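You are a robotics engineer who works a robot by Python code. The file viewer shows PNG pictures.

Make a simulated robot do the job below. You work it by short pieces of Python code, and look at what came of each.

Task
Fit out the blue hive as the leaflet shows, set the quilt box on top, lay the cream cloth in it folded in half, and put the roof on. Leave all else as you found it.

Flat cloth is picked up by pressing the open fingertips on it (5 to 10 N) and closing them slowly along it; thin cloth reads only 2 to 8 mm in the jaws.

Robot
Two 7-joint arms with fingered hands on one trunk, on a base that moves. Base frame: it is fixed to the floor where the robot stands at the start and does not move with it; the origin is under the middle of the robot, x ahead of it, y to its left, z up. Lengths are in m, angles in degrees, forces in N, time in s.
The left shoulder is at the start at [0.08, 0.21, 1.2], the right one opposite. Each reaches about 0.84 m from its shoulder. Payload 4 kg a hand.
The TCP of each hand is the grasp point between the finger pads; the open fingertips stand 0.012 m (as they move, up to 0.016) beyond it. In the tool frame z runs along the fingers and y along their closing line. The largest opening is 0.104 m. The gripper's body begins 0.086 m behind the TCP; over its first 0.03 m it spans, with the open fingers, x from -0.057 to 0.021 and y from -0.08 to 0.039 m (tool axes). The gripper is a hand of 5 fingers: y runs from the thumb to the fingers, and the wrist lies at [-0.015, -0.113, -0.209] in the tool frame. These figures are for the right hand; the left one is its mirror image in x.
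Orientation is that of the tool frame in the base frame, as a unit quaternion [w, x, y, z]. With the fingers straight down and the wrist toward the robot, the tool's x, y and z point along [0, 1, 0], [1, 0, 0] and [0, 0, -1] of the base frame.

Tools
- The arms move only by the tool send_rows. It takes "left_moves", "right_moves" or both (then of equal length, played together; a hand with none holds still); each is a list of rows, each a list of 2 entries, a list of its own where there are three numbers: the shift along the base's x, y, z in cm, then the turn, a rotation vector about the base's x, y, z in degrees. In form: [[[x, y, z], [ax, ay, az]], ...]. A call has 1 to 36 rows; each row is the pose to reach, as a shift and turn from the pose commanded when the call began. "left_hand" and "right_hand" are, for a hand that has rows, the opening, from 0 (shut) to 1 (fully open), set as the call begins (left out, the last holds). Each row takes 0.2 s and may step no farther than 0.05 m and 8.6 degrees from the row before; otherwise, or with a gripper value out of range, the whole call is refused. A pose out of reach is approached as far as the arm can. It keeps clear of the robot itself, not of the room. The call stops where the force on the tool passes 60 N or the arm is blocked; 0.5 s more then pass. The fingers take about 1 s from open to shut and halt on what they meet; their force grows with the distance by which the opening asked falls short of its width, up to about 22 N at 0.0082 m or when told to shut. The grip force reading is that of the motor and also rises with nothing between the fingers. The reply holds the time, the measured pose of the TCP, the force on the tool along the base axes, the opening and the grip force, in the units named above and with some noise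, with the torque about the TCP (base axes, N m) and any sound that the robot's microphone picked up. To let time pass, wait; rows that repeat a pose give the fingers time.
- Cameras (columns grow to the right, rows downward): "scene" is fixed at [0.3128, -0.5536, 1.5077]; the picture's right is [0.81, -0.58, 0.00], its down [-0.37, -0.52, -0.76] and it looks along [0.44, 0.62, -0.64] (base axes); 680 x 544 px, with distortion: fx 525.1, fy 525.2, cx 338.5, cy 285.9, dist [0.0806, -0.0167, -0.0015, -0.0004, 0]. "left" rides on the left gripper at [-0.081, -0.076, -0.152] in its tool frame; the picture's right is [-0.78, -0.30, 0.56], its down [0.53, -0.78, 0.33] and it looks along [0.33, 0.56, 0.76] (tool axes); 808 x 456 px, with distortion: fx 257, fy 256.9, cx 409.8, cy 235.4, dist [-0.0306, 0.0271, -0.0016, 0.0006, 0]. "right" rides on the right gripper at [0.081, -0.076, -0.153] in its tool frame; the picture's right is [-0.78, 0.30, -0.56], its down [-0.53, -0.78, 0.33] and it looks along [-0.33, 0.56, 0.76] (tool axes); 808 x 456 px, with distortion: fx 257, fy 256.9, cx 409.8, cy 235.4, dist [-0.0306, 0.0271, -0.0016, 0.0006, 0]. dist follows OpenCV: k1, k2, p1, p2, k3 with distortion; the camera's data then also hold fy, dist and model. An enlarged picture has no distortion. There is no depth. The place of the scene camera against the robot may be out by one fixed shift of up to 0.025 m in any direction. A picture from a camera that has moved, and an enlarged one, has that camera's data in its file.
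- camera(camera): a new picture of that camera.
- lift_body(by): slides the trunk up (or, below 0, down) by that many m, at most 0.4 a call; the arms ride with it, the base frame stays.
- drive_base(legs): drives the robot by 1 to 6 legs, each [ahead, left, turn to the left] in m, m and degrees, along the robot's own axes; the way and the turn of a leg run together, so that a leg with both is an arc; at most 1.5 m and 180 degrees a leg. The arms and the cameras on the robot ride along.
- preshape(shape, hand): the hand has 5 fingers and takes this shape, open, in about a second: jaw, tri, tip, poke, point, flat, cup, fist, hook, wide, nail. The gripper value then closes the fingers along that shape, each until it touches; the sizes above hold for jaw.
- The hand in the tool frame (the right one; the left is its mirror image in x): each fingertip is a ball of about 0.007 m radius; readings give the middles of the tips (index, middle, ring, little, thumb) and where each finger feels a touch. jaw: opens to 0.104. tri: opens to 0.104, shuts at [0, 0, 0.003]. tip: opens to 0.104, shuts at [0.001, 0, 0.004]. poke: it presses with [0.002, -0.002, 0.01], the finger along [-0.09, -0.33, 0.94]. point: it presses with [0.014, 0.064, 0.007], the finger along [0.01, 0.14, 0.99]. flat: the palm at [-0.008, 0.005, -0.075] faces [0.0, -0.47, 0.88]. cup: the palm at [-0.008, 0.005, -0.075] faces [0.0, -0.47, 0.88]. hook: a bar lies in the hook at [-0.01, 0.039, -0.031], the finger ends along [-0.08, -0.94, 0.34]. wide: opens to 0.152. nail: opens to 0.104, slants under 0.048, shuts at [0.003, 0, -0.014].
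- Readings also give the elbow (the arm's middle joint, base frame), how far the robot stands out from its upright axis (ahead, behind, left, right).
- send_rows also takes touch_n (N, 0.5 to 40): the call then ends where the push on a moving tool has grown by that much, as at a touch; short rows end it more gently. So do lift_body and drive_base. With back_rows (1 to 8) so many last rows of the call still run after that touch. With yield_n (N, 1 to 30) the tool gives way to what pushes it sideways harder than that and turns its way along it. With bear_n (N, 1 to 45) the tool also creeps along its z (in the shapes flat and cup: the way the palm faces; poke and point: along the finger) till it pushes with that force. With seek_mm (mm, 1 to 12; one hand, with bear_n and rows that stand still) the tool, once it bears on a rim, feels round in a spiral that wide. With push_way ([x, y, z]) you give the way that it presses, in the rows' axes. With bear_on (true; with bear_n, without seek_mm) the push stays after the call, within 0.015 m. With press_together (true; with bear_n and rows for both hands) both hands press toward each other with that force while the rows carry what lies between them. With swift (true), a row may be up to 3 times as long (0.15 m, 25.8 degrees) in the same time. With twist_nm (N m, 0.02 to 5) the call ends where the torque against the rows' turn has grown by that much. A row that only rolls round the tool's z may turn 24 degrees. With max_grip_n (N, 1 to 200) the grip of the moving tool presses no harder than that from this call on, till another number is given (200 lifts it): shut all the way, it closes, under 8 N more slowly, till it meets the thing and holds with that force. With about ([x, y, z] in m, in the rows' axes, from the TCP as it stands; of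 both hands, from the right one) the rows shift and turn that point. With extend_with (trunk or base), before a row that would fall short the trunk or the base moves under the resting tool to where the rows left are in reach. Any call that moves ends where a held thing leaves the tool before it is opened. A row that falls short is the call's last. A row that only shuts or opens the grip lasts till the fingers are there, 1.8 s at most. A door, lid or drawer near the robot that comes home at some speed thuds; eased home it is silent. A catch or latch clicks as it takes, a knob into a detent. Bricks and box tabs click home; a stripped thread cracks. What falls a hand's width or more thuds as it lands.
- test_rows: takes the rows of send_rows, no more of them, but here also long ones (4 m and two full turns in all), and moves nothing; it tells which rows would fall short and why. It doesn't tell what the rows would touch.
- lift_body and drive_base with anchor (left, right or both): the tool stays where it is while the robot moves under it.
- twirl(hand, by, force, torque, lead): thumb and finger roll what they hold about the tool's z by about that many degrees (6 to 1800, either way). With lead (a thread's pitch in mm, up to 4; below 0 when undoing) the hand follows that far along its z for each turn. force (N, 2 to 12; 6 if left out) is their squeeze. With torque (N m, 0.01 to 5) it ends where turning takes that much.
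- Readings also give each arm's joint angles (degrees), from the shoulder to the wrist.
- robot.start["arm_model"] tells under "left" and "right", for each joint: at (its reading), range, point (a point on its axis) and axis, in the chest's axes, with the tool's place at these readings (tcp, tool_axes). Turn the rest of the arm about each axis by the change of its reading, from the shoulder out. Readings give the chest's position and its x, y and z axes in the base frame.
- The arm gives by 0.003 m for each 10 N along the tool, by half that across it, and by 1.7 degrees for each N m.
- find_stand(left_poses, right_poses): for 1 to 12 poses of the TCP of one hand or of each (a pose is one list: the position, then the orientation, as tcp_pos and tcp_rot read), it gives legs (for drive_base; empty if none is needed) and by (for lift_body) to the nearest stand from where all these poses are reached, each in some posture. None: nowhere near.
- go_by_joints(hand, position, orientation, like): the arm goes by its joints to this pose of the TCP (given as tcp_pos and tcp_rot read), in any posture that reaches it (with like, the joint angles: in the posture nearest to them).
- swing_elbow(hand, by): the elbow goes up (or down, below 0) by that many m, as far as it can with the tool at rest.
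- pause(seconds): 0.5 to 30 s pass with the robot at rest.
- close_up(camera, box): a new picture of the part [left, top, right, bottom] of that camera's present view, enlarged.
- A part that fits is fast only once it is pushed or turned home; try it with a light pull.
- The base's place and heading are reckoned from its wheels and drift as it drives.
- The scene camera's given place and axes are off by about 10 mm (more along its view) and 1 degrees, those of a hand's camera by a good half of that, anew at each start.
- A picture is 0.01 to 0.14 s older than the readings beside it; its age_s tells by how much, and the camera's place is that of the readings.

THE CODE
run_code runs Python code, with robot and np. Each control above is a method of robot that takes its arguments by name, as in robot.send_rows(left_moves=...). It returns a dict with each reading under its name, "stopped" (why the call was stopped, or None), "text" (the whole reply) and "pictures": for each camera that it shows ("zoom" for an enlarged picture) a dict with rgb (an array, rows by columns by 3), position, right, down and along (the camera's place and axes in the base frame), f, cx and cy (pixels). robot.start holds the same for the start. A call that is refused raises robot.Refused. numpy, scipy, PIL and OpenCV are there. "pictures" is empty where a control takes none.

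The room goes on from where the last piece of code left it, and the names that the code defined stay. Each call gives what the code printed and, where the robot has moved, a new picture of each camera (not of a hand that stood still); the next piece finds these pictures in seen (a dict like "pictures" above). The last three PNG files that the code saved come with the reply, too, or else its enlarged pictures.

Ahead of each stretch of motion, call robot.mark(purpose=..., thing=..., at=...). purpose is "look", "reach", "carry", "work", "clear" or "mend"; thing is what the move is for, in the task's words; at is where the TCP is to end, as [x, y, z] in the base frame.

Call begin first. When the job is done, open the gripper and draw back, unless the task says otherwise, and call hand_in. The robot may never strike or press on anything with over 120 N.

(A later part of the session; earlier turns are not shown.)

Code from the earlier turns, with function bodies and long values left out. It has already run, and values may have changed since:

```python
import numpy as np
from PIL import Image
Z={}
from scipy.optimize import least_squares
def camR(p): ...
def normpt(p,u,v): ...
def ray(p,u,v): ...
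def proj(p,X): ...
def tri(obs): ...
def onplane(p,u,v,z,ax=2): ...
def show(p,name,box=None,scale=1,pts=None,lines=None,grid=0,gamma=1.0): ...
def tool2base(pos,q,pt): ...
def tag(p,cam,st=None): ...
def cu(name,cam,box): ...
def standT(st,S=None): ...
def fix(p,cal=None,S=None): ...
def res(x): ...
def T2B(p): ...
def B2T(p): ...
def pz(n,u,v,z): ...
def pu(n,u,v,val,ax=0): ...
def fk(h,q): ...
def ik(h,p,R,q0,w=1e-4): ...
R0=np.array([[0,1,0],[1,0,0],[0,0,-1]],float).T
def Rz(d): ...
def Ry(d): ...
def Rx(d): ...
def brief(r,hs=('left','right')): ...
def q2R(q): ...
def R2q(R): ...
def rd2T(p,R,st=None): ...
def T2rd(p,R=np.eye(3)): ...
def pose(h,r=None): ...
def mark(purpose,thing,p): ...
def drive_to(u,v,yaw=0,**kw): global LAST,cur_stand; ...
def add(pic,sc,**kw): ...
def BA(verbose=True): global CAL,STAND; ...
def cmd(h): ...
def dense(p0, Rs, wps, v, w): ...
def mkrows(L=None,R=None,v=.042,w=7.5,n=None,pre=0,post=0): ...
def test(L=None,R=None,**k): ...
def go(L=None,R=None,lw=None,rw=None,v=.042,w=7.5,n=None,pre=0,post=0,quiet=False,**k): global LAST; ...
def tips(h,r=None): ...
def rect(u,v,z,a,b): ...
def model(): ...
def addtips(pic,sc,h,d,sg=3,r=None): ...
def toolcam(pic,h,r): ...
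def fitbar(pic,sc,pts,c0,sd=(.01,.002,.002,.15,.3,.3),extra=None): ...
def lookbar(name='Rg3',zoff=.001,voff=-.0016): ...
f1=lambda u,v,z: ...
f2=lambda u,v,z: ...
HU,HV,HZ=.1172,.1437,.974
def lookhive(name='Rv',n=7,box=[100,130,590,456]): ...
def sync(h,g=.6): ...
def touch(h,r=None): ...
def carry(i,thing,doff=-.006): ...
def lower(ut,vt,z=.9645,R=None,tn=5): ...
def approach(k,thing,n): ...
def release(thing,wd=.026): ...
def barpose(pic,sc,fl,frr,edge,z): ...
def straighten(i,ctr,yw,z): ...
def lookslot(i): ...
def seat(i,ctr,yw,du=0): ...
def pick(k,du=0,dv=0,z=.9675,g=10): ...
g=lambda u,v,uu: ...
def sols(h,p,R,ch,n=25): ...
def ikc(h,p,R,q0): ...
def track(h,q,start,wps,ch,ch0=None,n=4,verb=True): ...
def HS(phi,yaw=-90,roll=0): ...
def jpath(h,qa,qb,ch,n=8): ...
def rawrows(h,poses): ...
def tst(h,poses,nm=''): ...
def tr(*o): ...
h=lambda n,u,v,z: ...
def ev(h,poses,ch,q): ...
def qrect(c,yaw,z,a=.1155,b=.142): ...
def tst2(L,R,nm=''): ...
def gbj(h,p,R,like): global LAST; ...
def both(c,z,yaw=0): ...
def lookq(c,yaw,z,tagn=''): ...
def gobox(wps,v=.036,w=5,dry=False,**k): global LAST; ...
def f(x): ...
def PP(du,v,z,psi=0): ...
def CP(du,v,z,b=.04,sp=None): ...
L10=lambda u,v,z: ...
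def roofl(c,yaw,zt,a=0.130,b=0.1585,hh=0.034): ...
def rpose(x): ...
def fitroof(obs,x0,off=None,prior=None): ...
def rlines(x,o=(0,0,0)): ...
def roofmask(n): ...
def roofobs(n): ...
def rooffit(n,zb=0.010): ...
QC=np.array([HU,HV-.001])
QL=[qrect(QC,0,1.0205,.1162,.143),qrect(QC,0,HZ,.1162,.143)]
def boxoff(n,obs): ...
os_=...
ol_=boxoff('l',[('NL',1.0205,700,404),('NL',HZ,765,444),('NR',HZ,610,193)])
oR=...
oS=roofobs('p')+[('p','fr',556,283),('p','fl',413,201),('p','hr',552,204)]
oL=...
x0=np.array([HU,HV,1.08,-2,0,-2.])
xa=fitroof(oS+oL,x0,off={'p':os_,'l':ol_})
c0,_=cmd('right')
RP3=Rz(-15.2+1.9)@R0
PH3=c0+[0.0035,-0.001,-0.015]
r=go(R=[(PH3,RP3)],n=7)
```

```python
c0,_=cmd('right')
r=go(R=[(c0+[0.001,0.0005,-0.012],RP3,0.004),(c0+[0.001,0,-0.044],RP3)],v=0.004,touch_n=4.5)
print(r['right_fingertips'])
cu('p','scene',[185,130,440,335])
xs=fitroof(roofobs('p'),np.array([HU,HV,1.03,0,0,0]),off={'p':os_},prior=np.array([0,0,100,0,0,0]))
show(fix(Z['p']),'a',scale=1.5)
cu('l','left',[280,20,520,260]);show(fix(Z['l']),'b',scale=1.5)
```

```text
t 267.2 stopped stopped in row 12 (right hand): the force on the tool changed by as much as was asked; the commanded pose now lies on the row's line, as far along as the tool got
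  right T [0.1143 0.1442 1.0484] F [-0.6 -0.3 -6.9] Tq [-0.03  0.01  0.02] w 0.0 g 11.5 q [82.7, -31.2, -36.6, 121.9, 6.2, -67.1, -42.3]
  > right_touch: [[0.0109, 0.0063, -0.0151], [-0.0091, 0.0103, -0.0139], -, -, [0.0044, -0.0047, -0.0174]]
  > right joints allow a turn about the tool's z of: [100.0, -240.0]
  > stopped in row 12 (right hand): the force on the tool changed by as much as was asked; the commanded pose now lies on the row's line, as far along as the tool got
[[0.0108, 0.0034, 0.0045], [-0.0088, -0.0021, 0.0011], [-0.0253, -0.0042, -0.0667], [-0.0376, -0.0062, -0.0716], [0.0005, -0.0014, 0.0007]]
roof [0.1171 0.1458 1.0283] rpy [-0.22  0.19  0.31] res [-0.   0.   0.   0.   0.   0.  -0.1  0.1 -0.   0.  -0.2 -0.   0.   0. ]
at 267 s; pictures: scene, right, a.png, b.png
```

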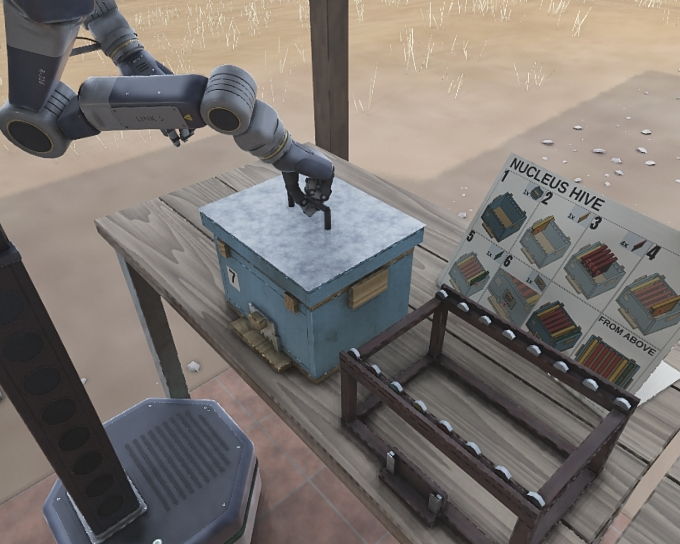

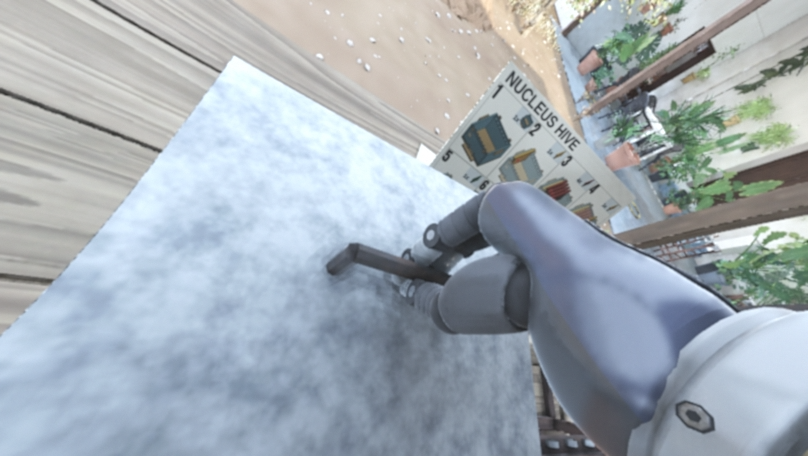

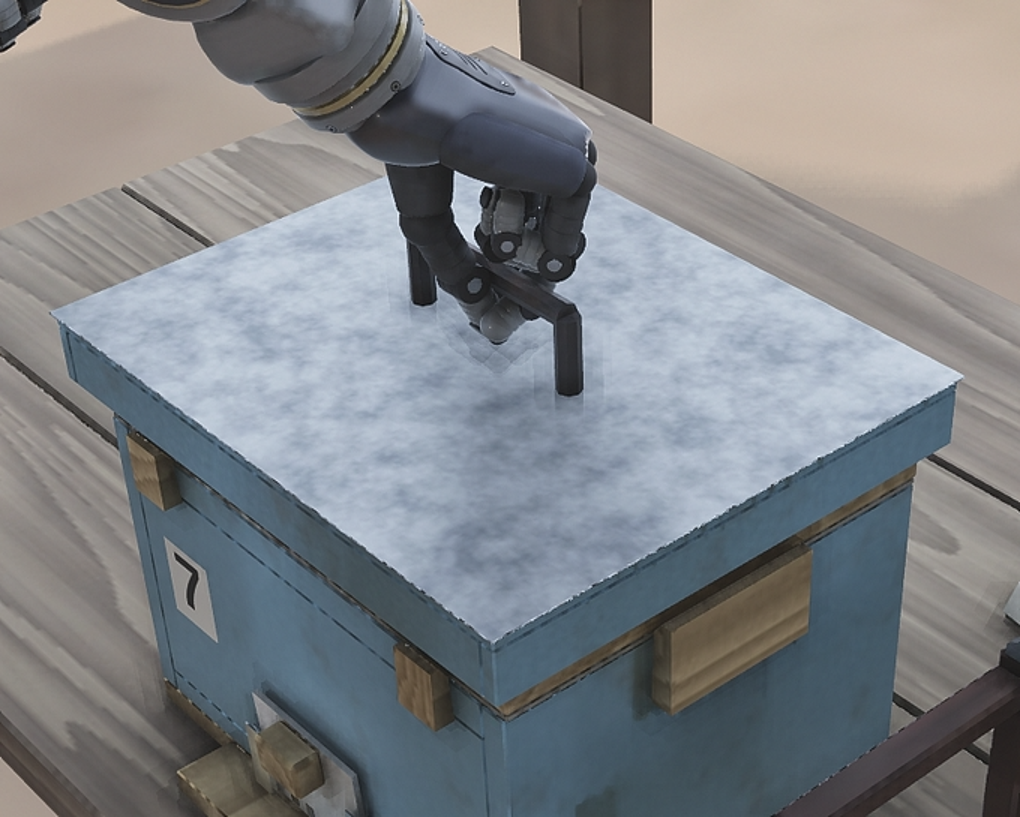

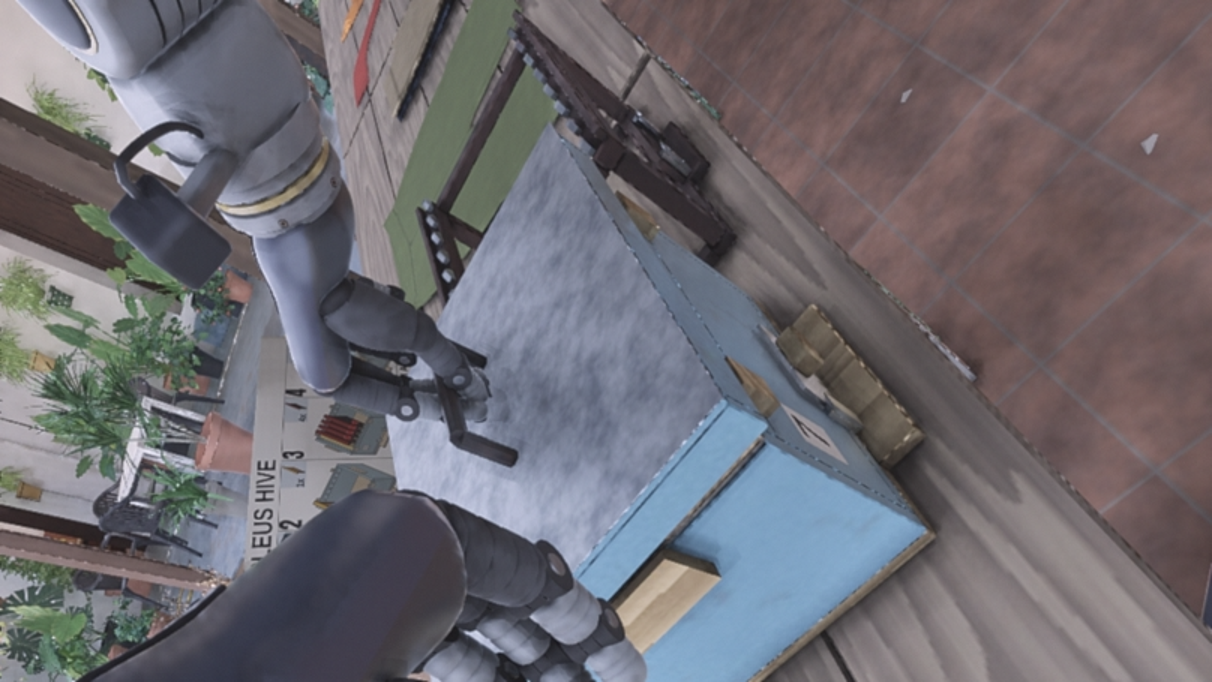

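```python
c0,_=cmd('right');print(c0)
PS=np.array([c0[0],c0[1]-0.0015,c0[2]-0.004])
r=go(R=[(PS,RP3)],n=2)
mark('clear','roof',[0.03,-0.06,1.17])
r=go(R=[(PS,RP3)],rw=0.06,n=1,post=1)
print(r['right_fingertips'])
wp=[(PS+[0,0,0.075],RP3,0.03),([0.03,-0.06,1.17],Rz(-25)@R0)]
test(R=wp)
cu('p','scene',[185,130,440,335])
xs=fitroof(roofobs('p'),np.array([HU,HV,1.03,0,0,0]),off={'p':os_},prior=np.array([0,0,100,0,0,0]))
show(fix(Z['p']),'a',scale=1.5)
```

```text
[0.1143 0.1442 1.0484]
t 267.8 stopped None
  right T [0.1151 0.1411 1.048 ] F [-1.2  2.5 -1.3] Tq [-0.03 -0.02 -0.02] w 0.0 g 12.0 q [82.5, -31.2, -36.0, 121.6, 6.7, -66.2, -42.8]
  > right_touch: [[0.0101, 0.0055, -0.0164], [-0.0088, 0.0102, -0.0143], -, -, [0.0045, -0.004, -0.0178]]
  > right joints allow a turn about the tool's z of: [100.0, -240.0]
t 270.8 stopped None
  right T [0.1153 0.1409 1.0483] F [-0.2  0.4  0. ] Tq [ 0.01 -0.03 -0.02] w 0.0603 g 0.1 q [82.5, -31.1, -36.2, 121.6, 6.6, -66.3, -42.6]
  > right joints allow a turn about the tool's z of: [90.0, -240.0]
[[0.0081, 0.0367, 0.0038], [-0.0085, 0.0366, 0.0042], [-0.0249, -0.0082, -0.0552], [-0.0363, -0.0086, -0.0618], [0.0011, -0.0381, 0.0033]]
10 rows: every row is in reach
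right fingertips at the last pose, as now bent (base frame): [[0.702, -0.105, 1.168], [0.697, -0.121, 1.168], [0.649, -0.122, 1.227], [0.644, -0.132, 1.233], [0.629, -0.088, 1.168]]
roof [0.1177 0.1446 1.0281] rpy [-0.2   0.18  0.13] res [-0.   0.  -0.   0.   0.   0.  -0.1  0.1  0.   0.  -0.2 -0.   0.   0. ]
at 271 s; pictures: scene, right, a.png
```

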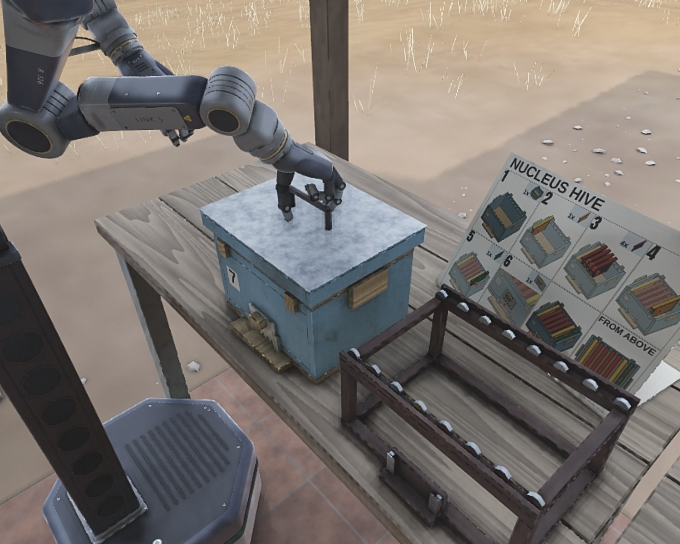

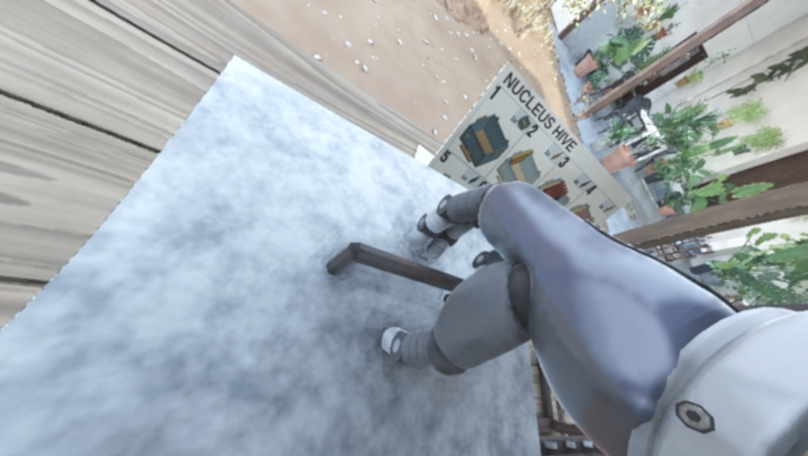

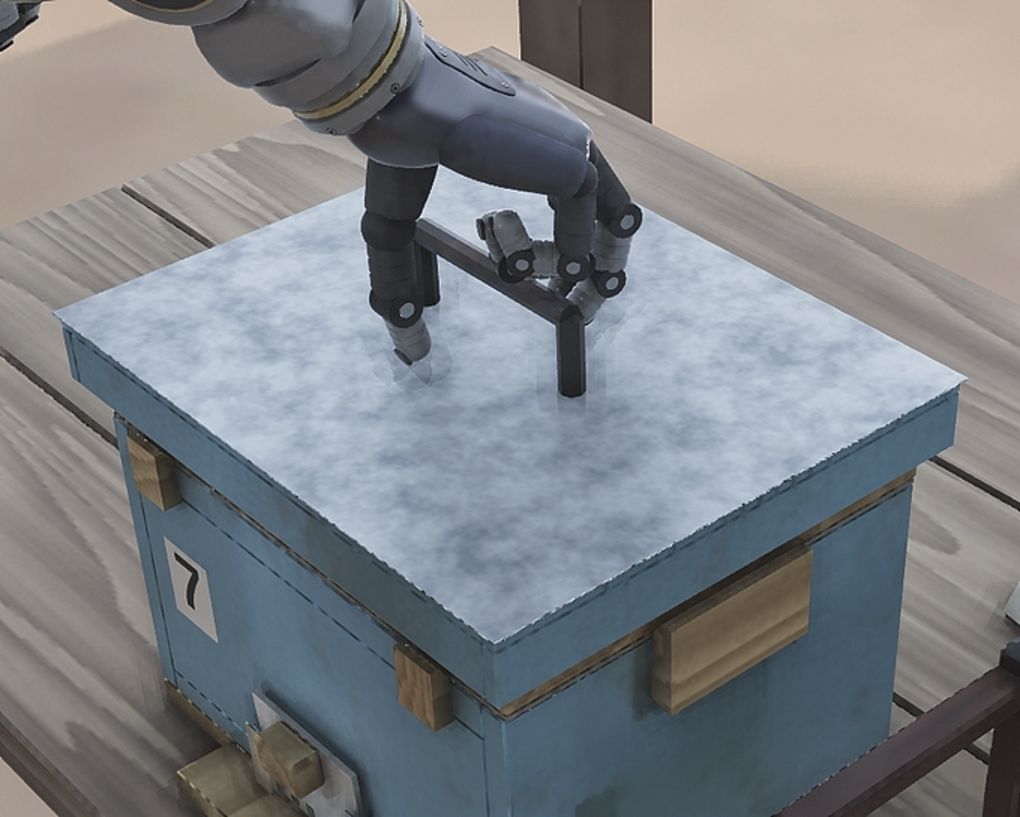

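```python
sync('right',1.0)
c0,_=cmd('right')
wp=[(c0+[0,0,0.075],RP3,0.03),([0.03,-0.06,1.17],Rz(-25)@R0)]
r=go(R=wp,rw=0.104,v=0.035)
cu('p','scene',[185,150,440,390])
show(fix(Z['p']),'a',scale=1.5)
cu('l','left',[280,60,530,290]);show(fix(Z['l']),'b',scale=1.5)
cu('g','scene',[215,285,315,380]);show(fix(Z['g']),'c',scale=1.5)
cu('p','scene',[185,130,440,335])
xs=fitroof(roofobs('p'),np.array([HU,HV,1.03,0,0,0]),off={'p':os_},prior=np.array([0,0,100,0,0,0]))
```

```text
t 273.5 stopped None
  right T [ 0.0303 -0.0598  1.1685] F [0.1 0.2 0. ] Tq [-0.01 -0.01  0.  ] w 0.1028 g 0.1 q [88.9, 13.7, -14.5, 118.7, 31.1, -103.2, -33.3]
  > right joints allow a turn about the tool's z of: [80.0, -190.0]
roof [0.1133 0.1455 1.0265] rpy [-0.38  2.44  1.72] res [ 4.6 -2.6 -1.   1.   0.8 -1.6  9.8 -7.4 -0.   0.  -0.3 -0.   0.   0. ]
at 273 s; pictures: scene, right, a.png, b.png, c.png
```

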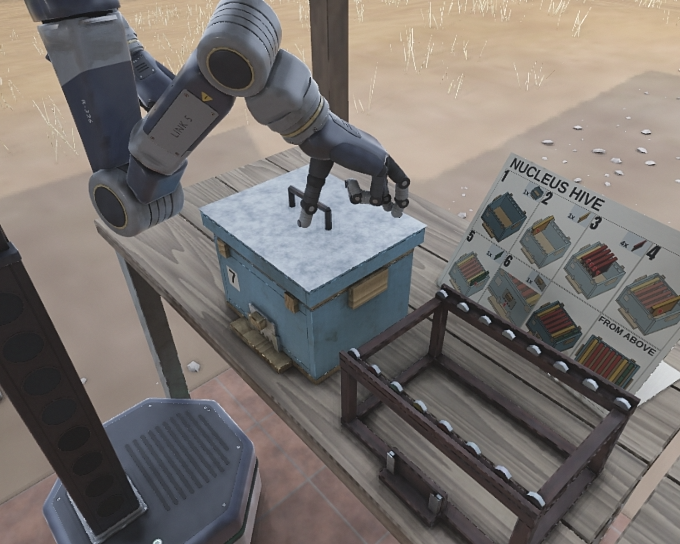

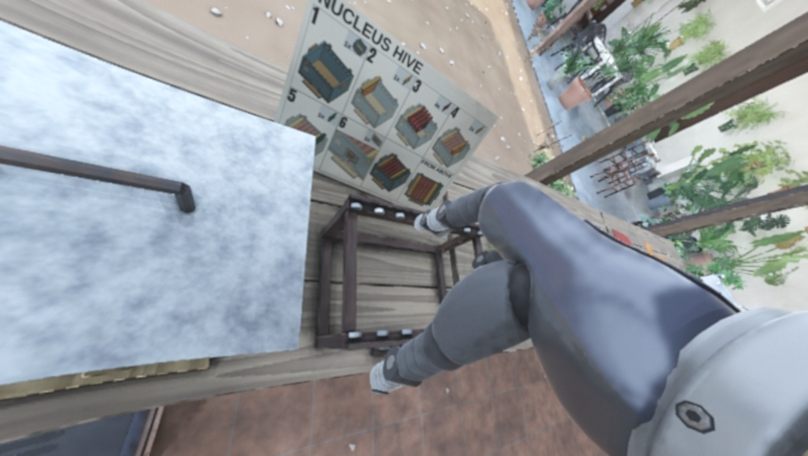

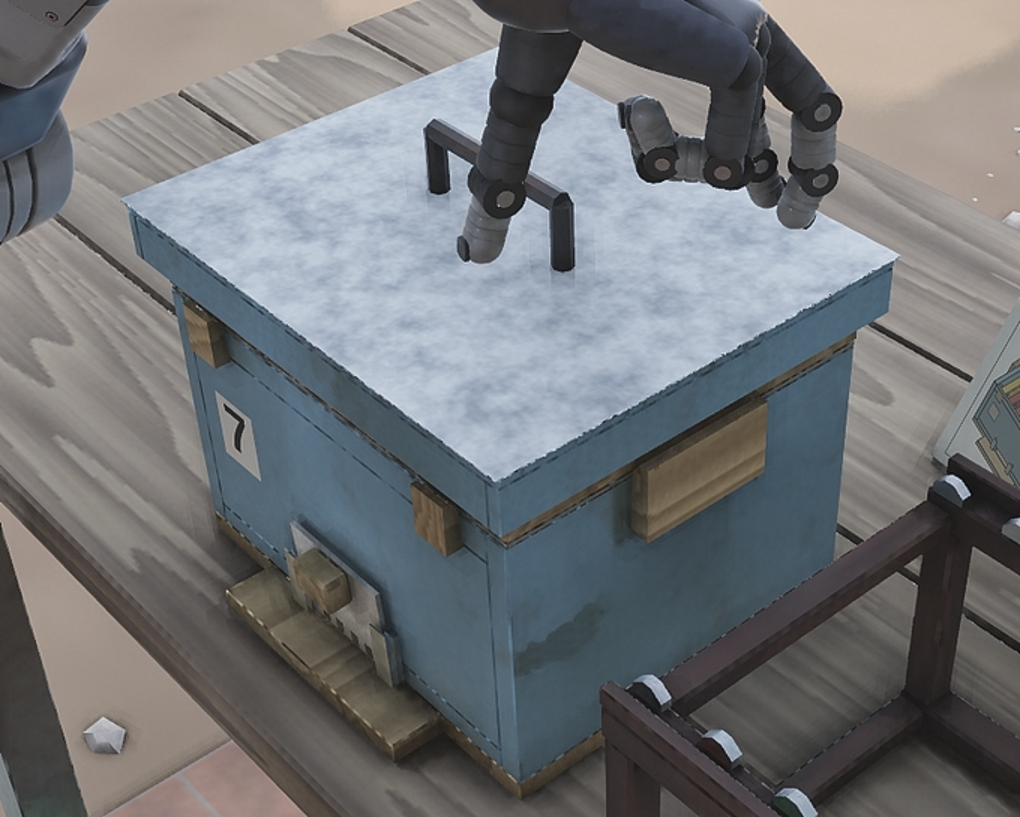

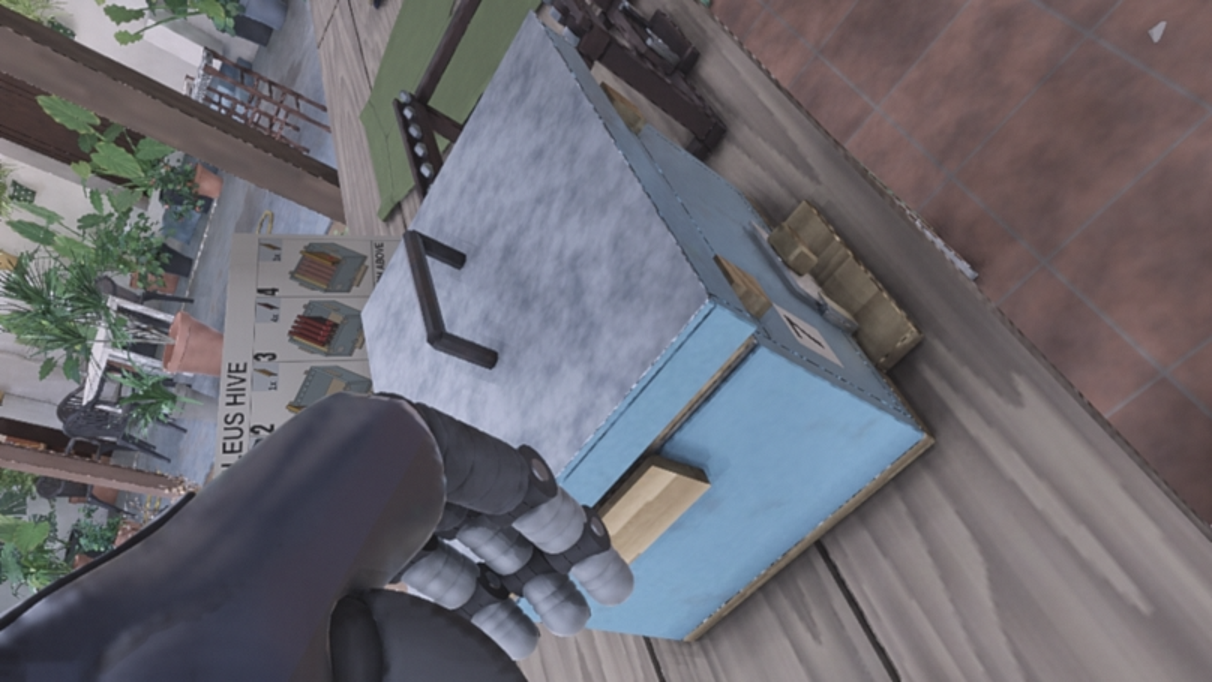

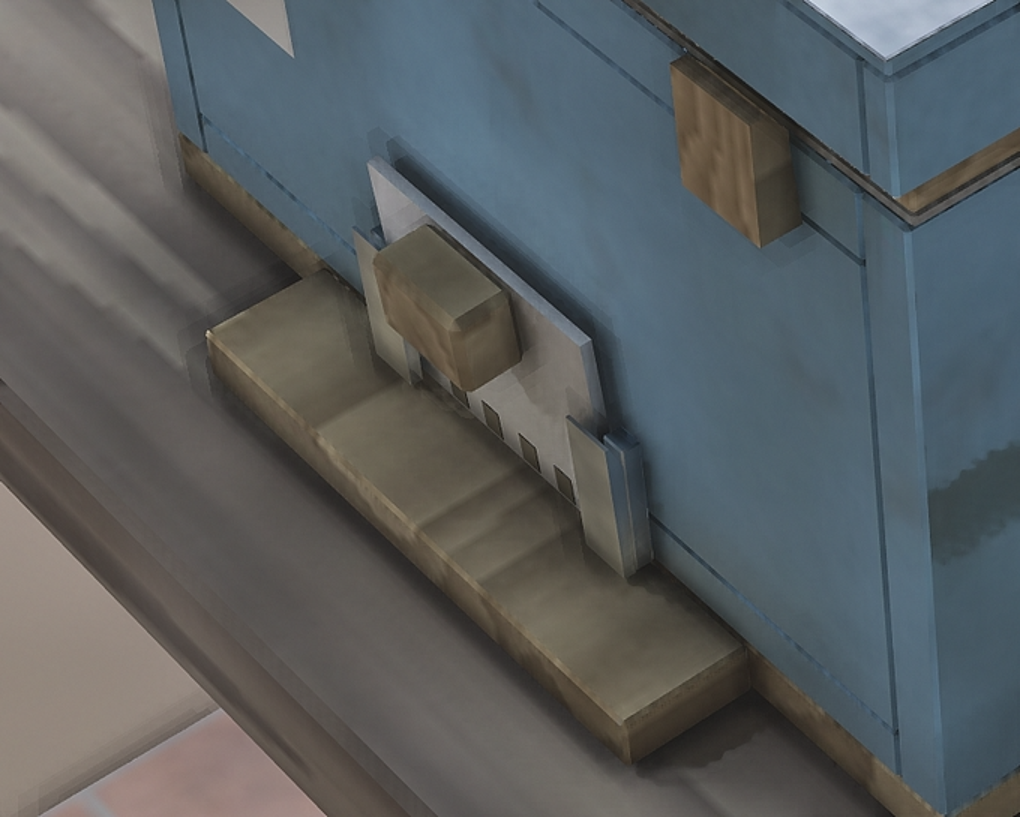

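```python
o=[a for a in roofobs('p') if a[1]!='far']
m=roofmask('p');ys,xs_=np.nonzero(m);o.append(('p','FR',(xs_.max()+1)*1.5-.5,(ys[xs_==xs_.max()].mean()+.5)*1.5-.5))
fitroof(o,np.array([HU,HV,1.028,0,0,0]),off={'p':os_},prior=np.array([0,0,500,0,0,0]))
now=robot.camera(camera='scene')['pictures']['scene']['rgb']
st=robot.start['pictures']['scene']['rgb']
Image.fromarray(np.hstack([st,now]).astype(np.uint8)).save('a.png')
```

```text
roof [0.118  0.1458 1.0273] rpy [-0.14  0.24  0.24] res [ 0.2  0.  -0.1 -0.3  0.1  0.1  0.4  0.3  0.   0.  -0.3 -0.   0.   0. ]
at 273 s; pictures: a.png
```

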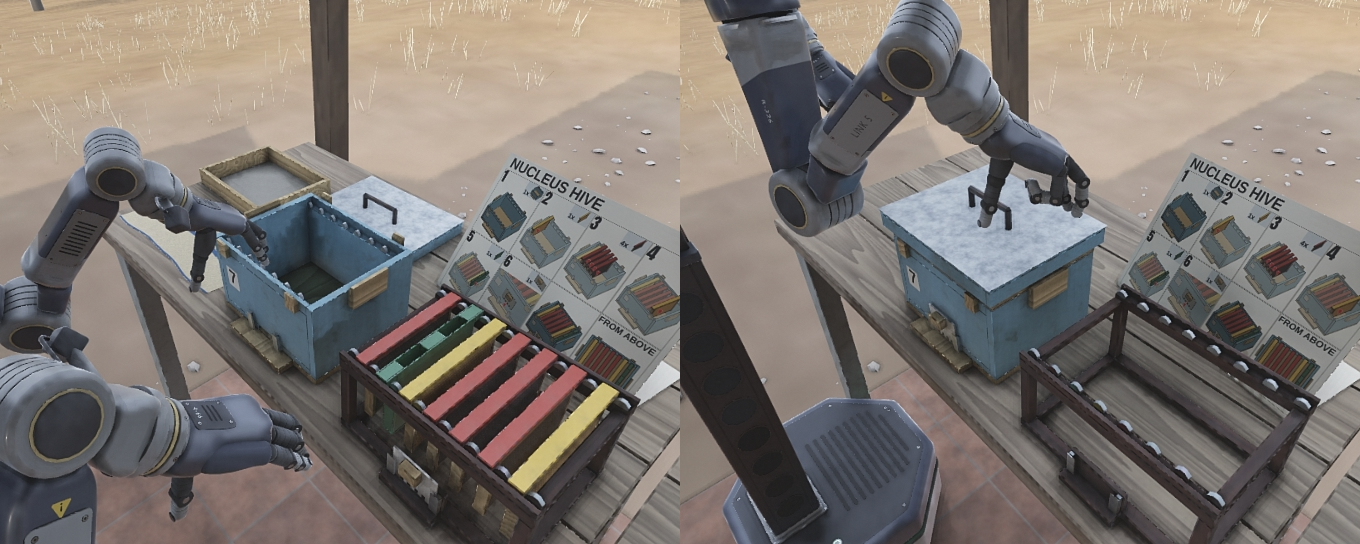

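Request:
hand_in()

```text
Handed in.
```

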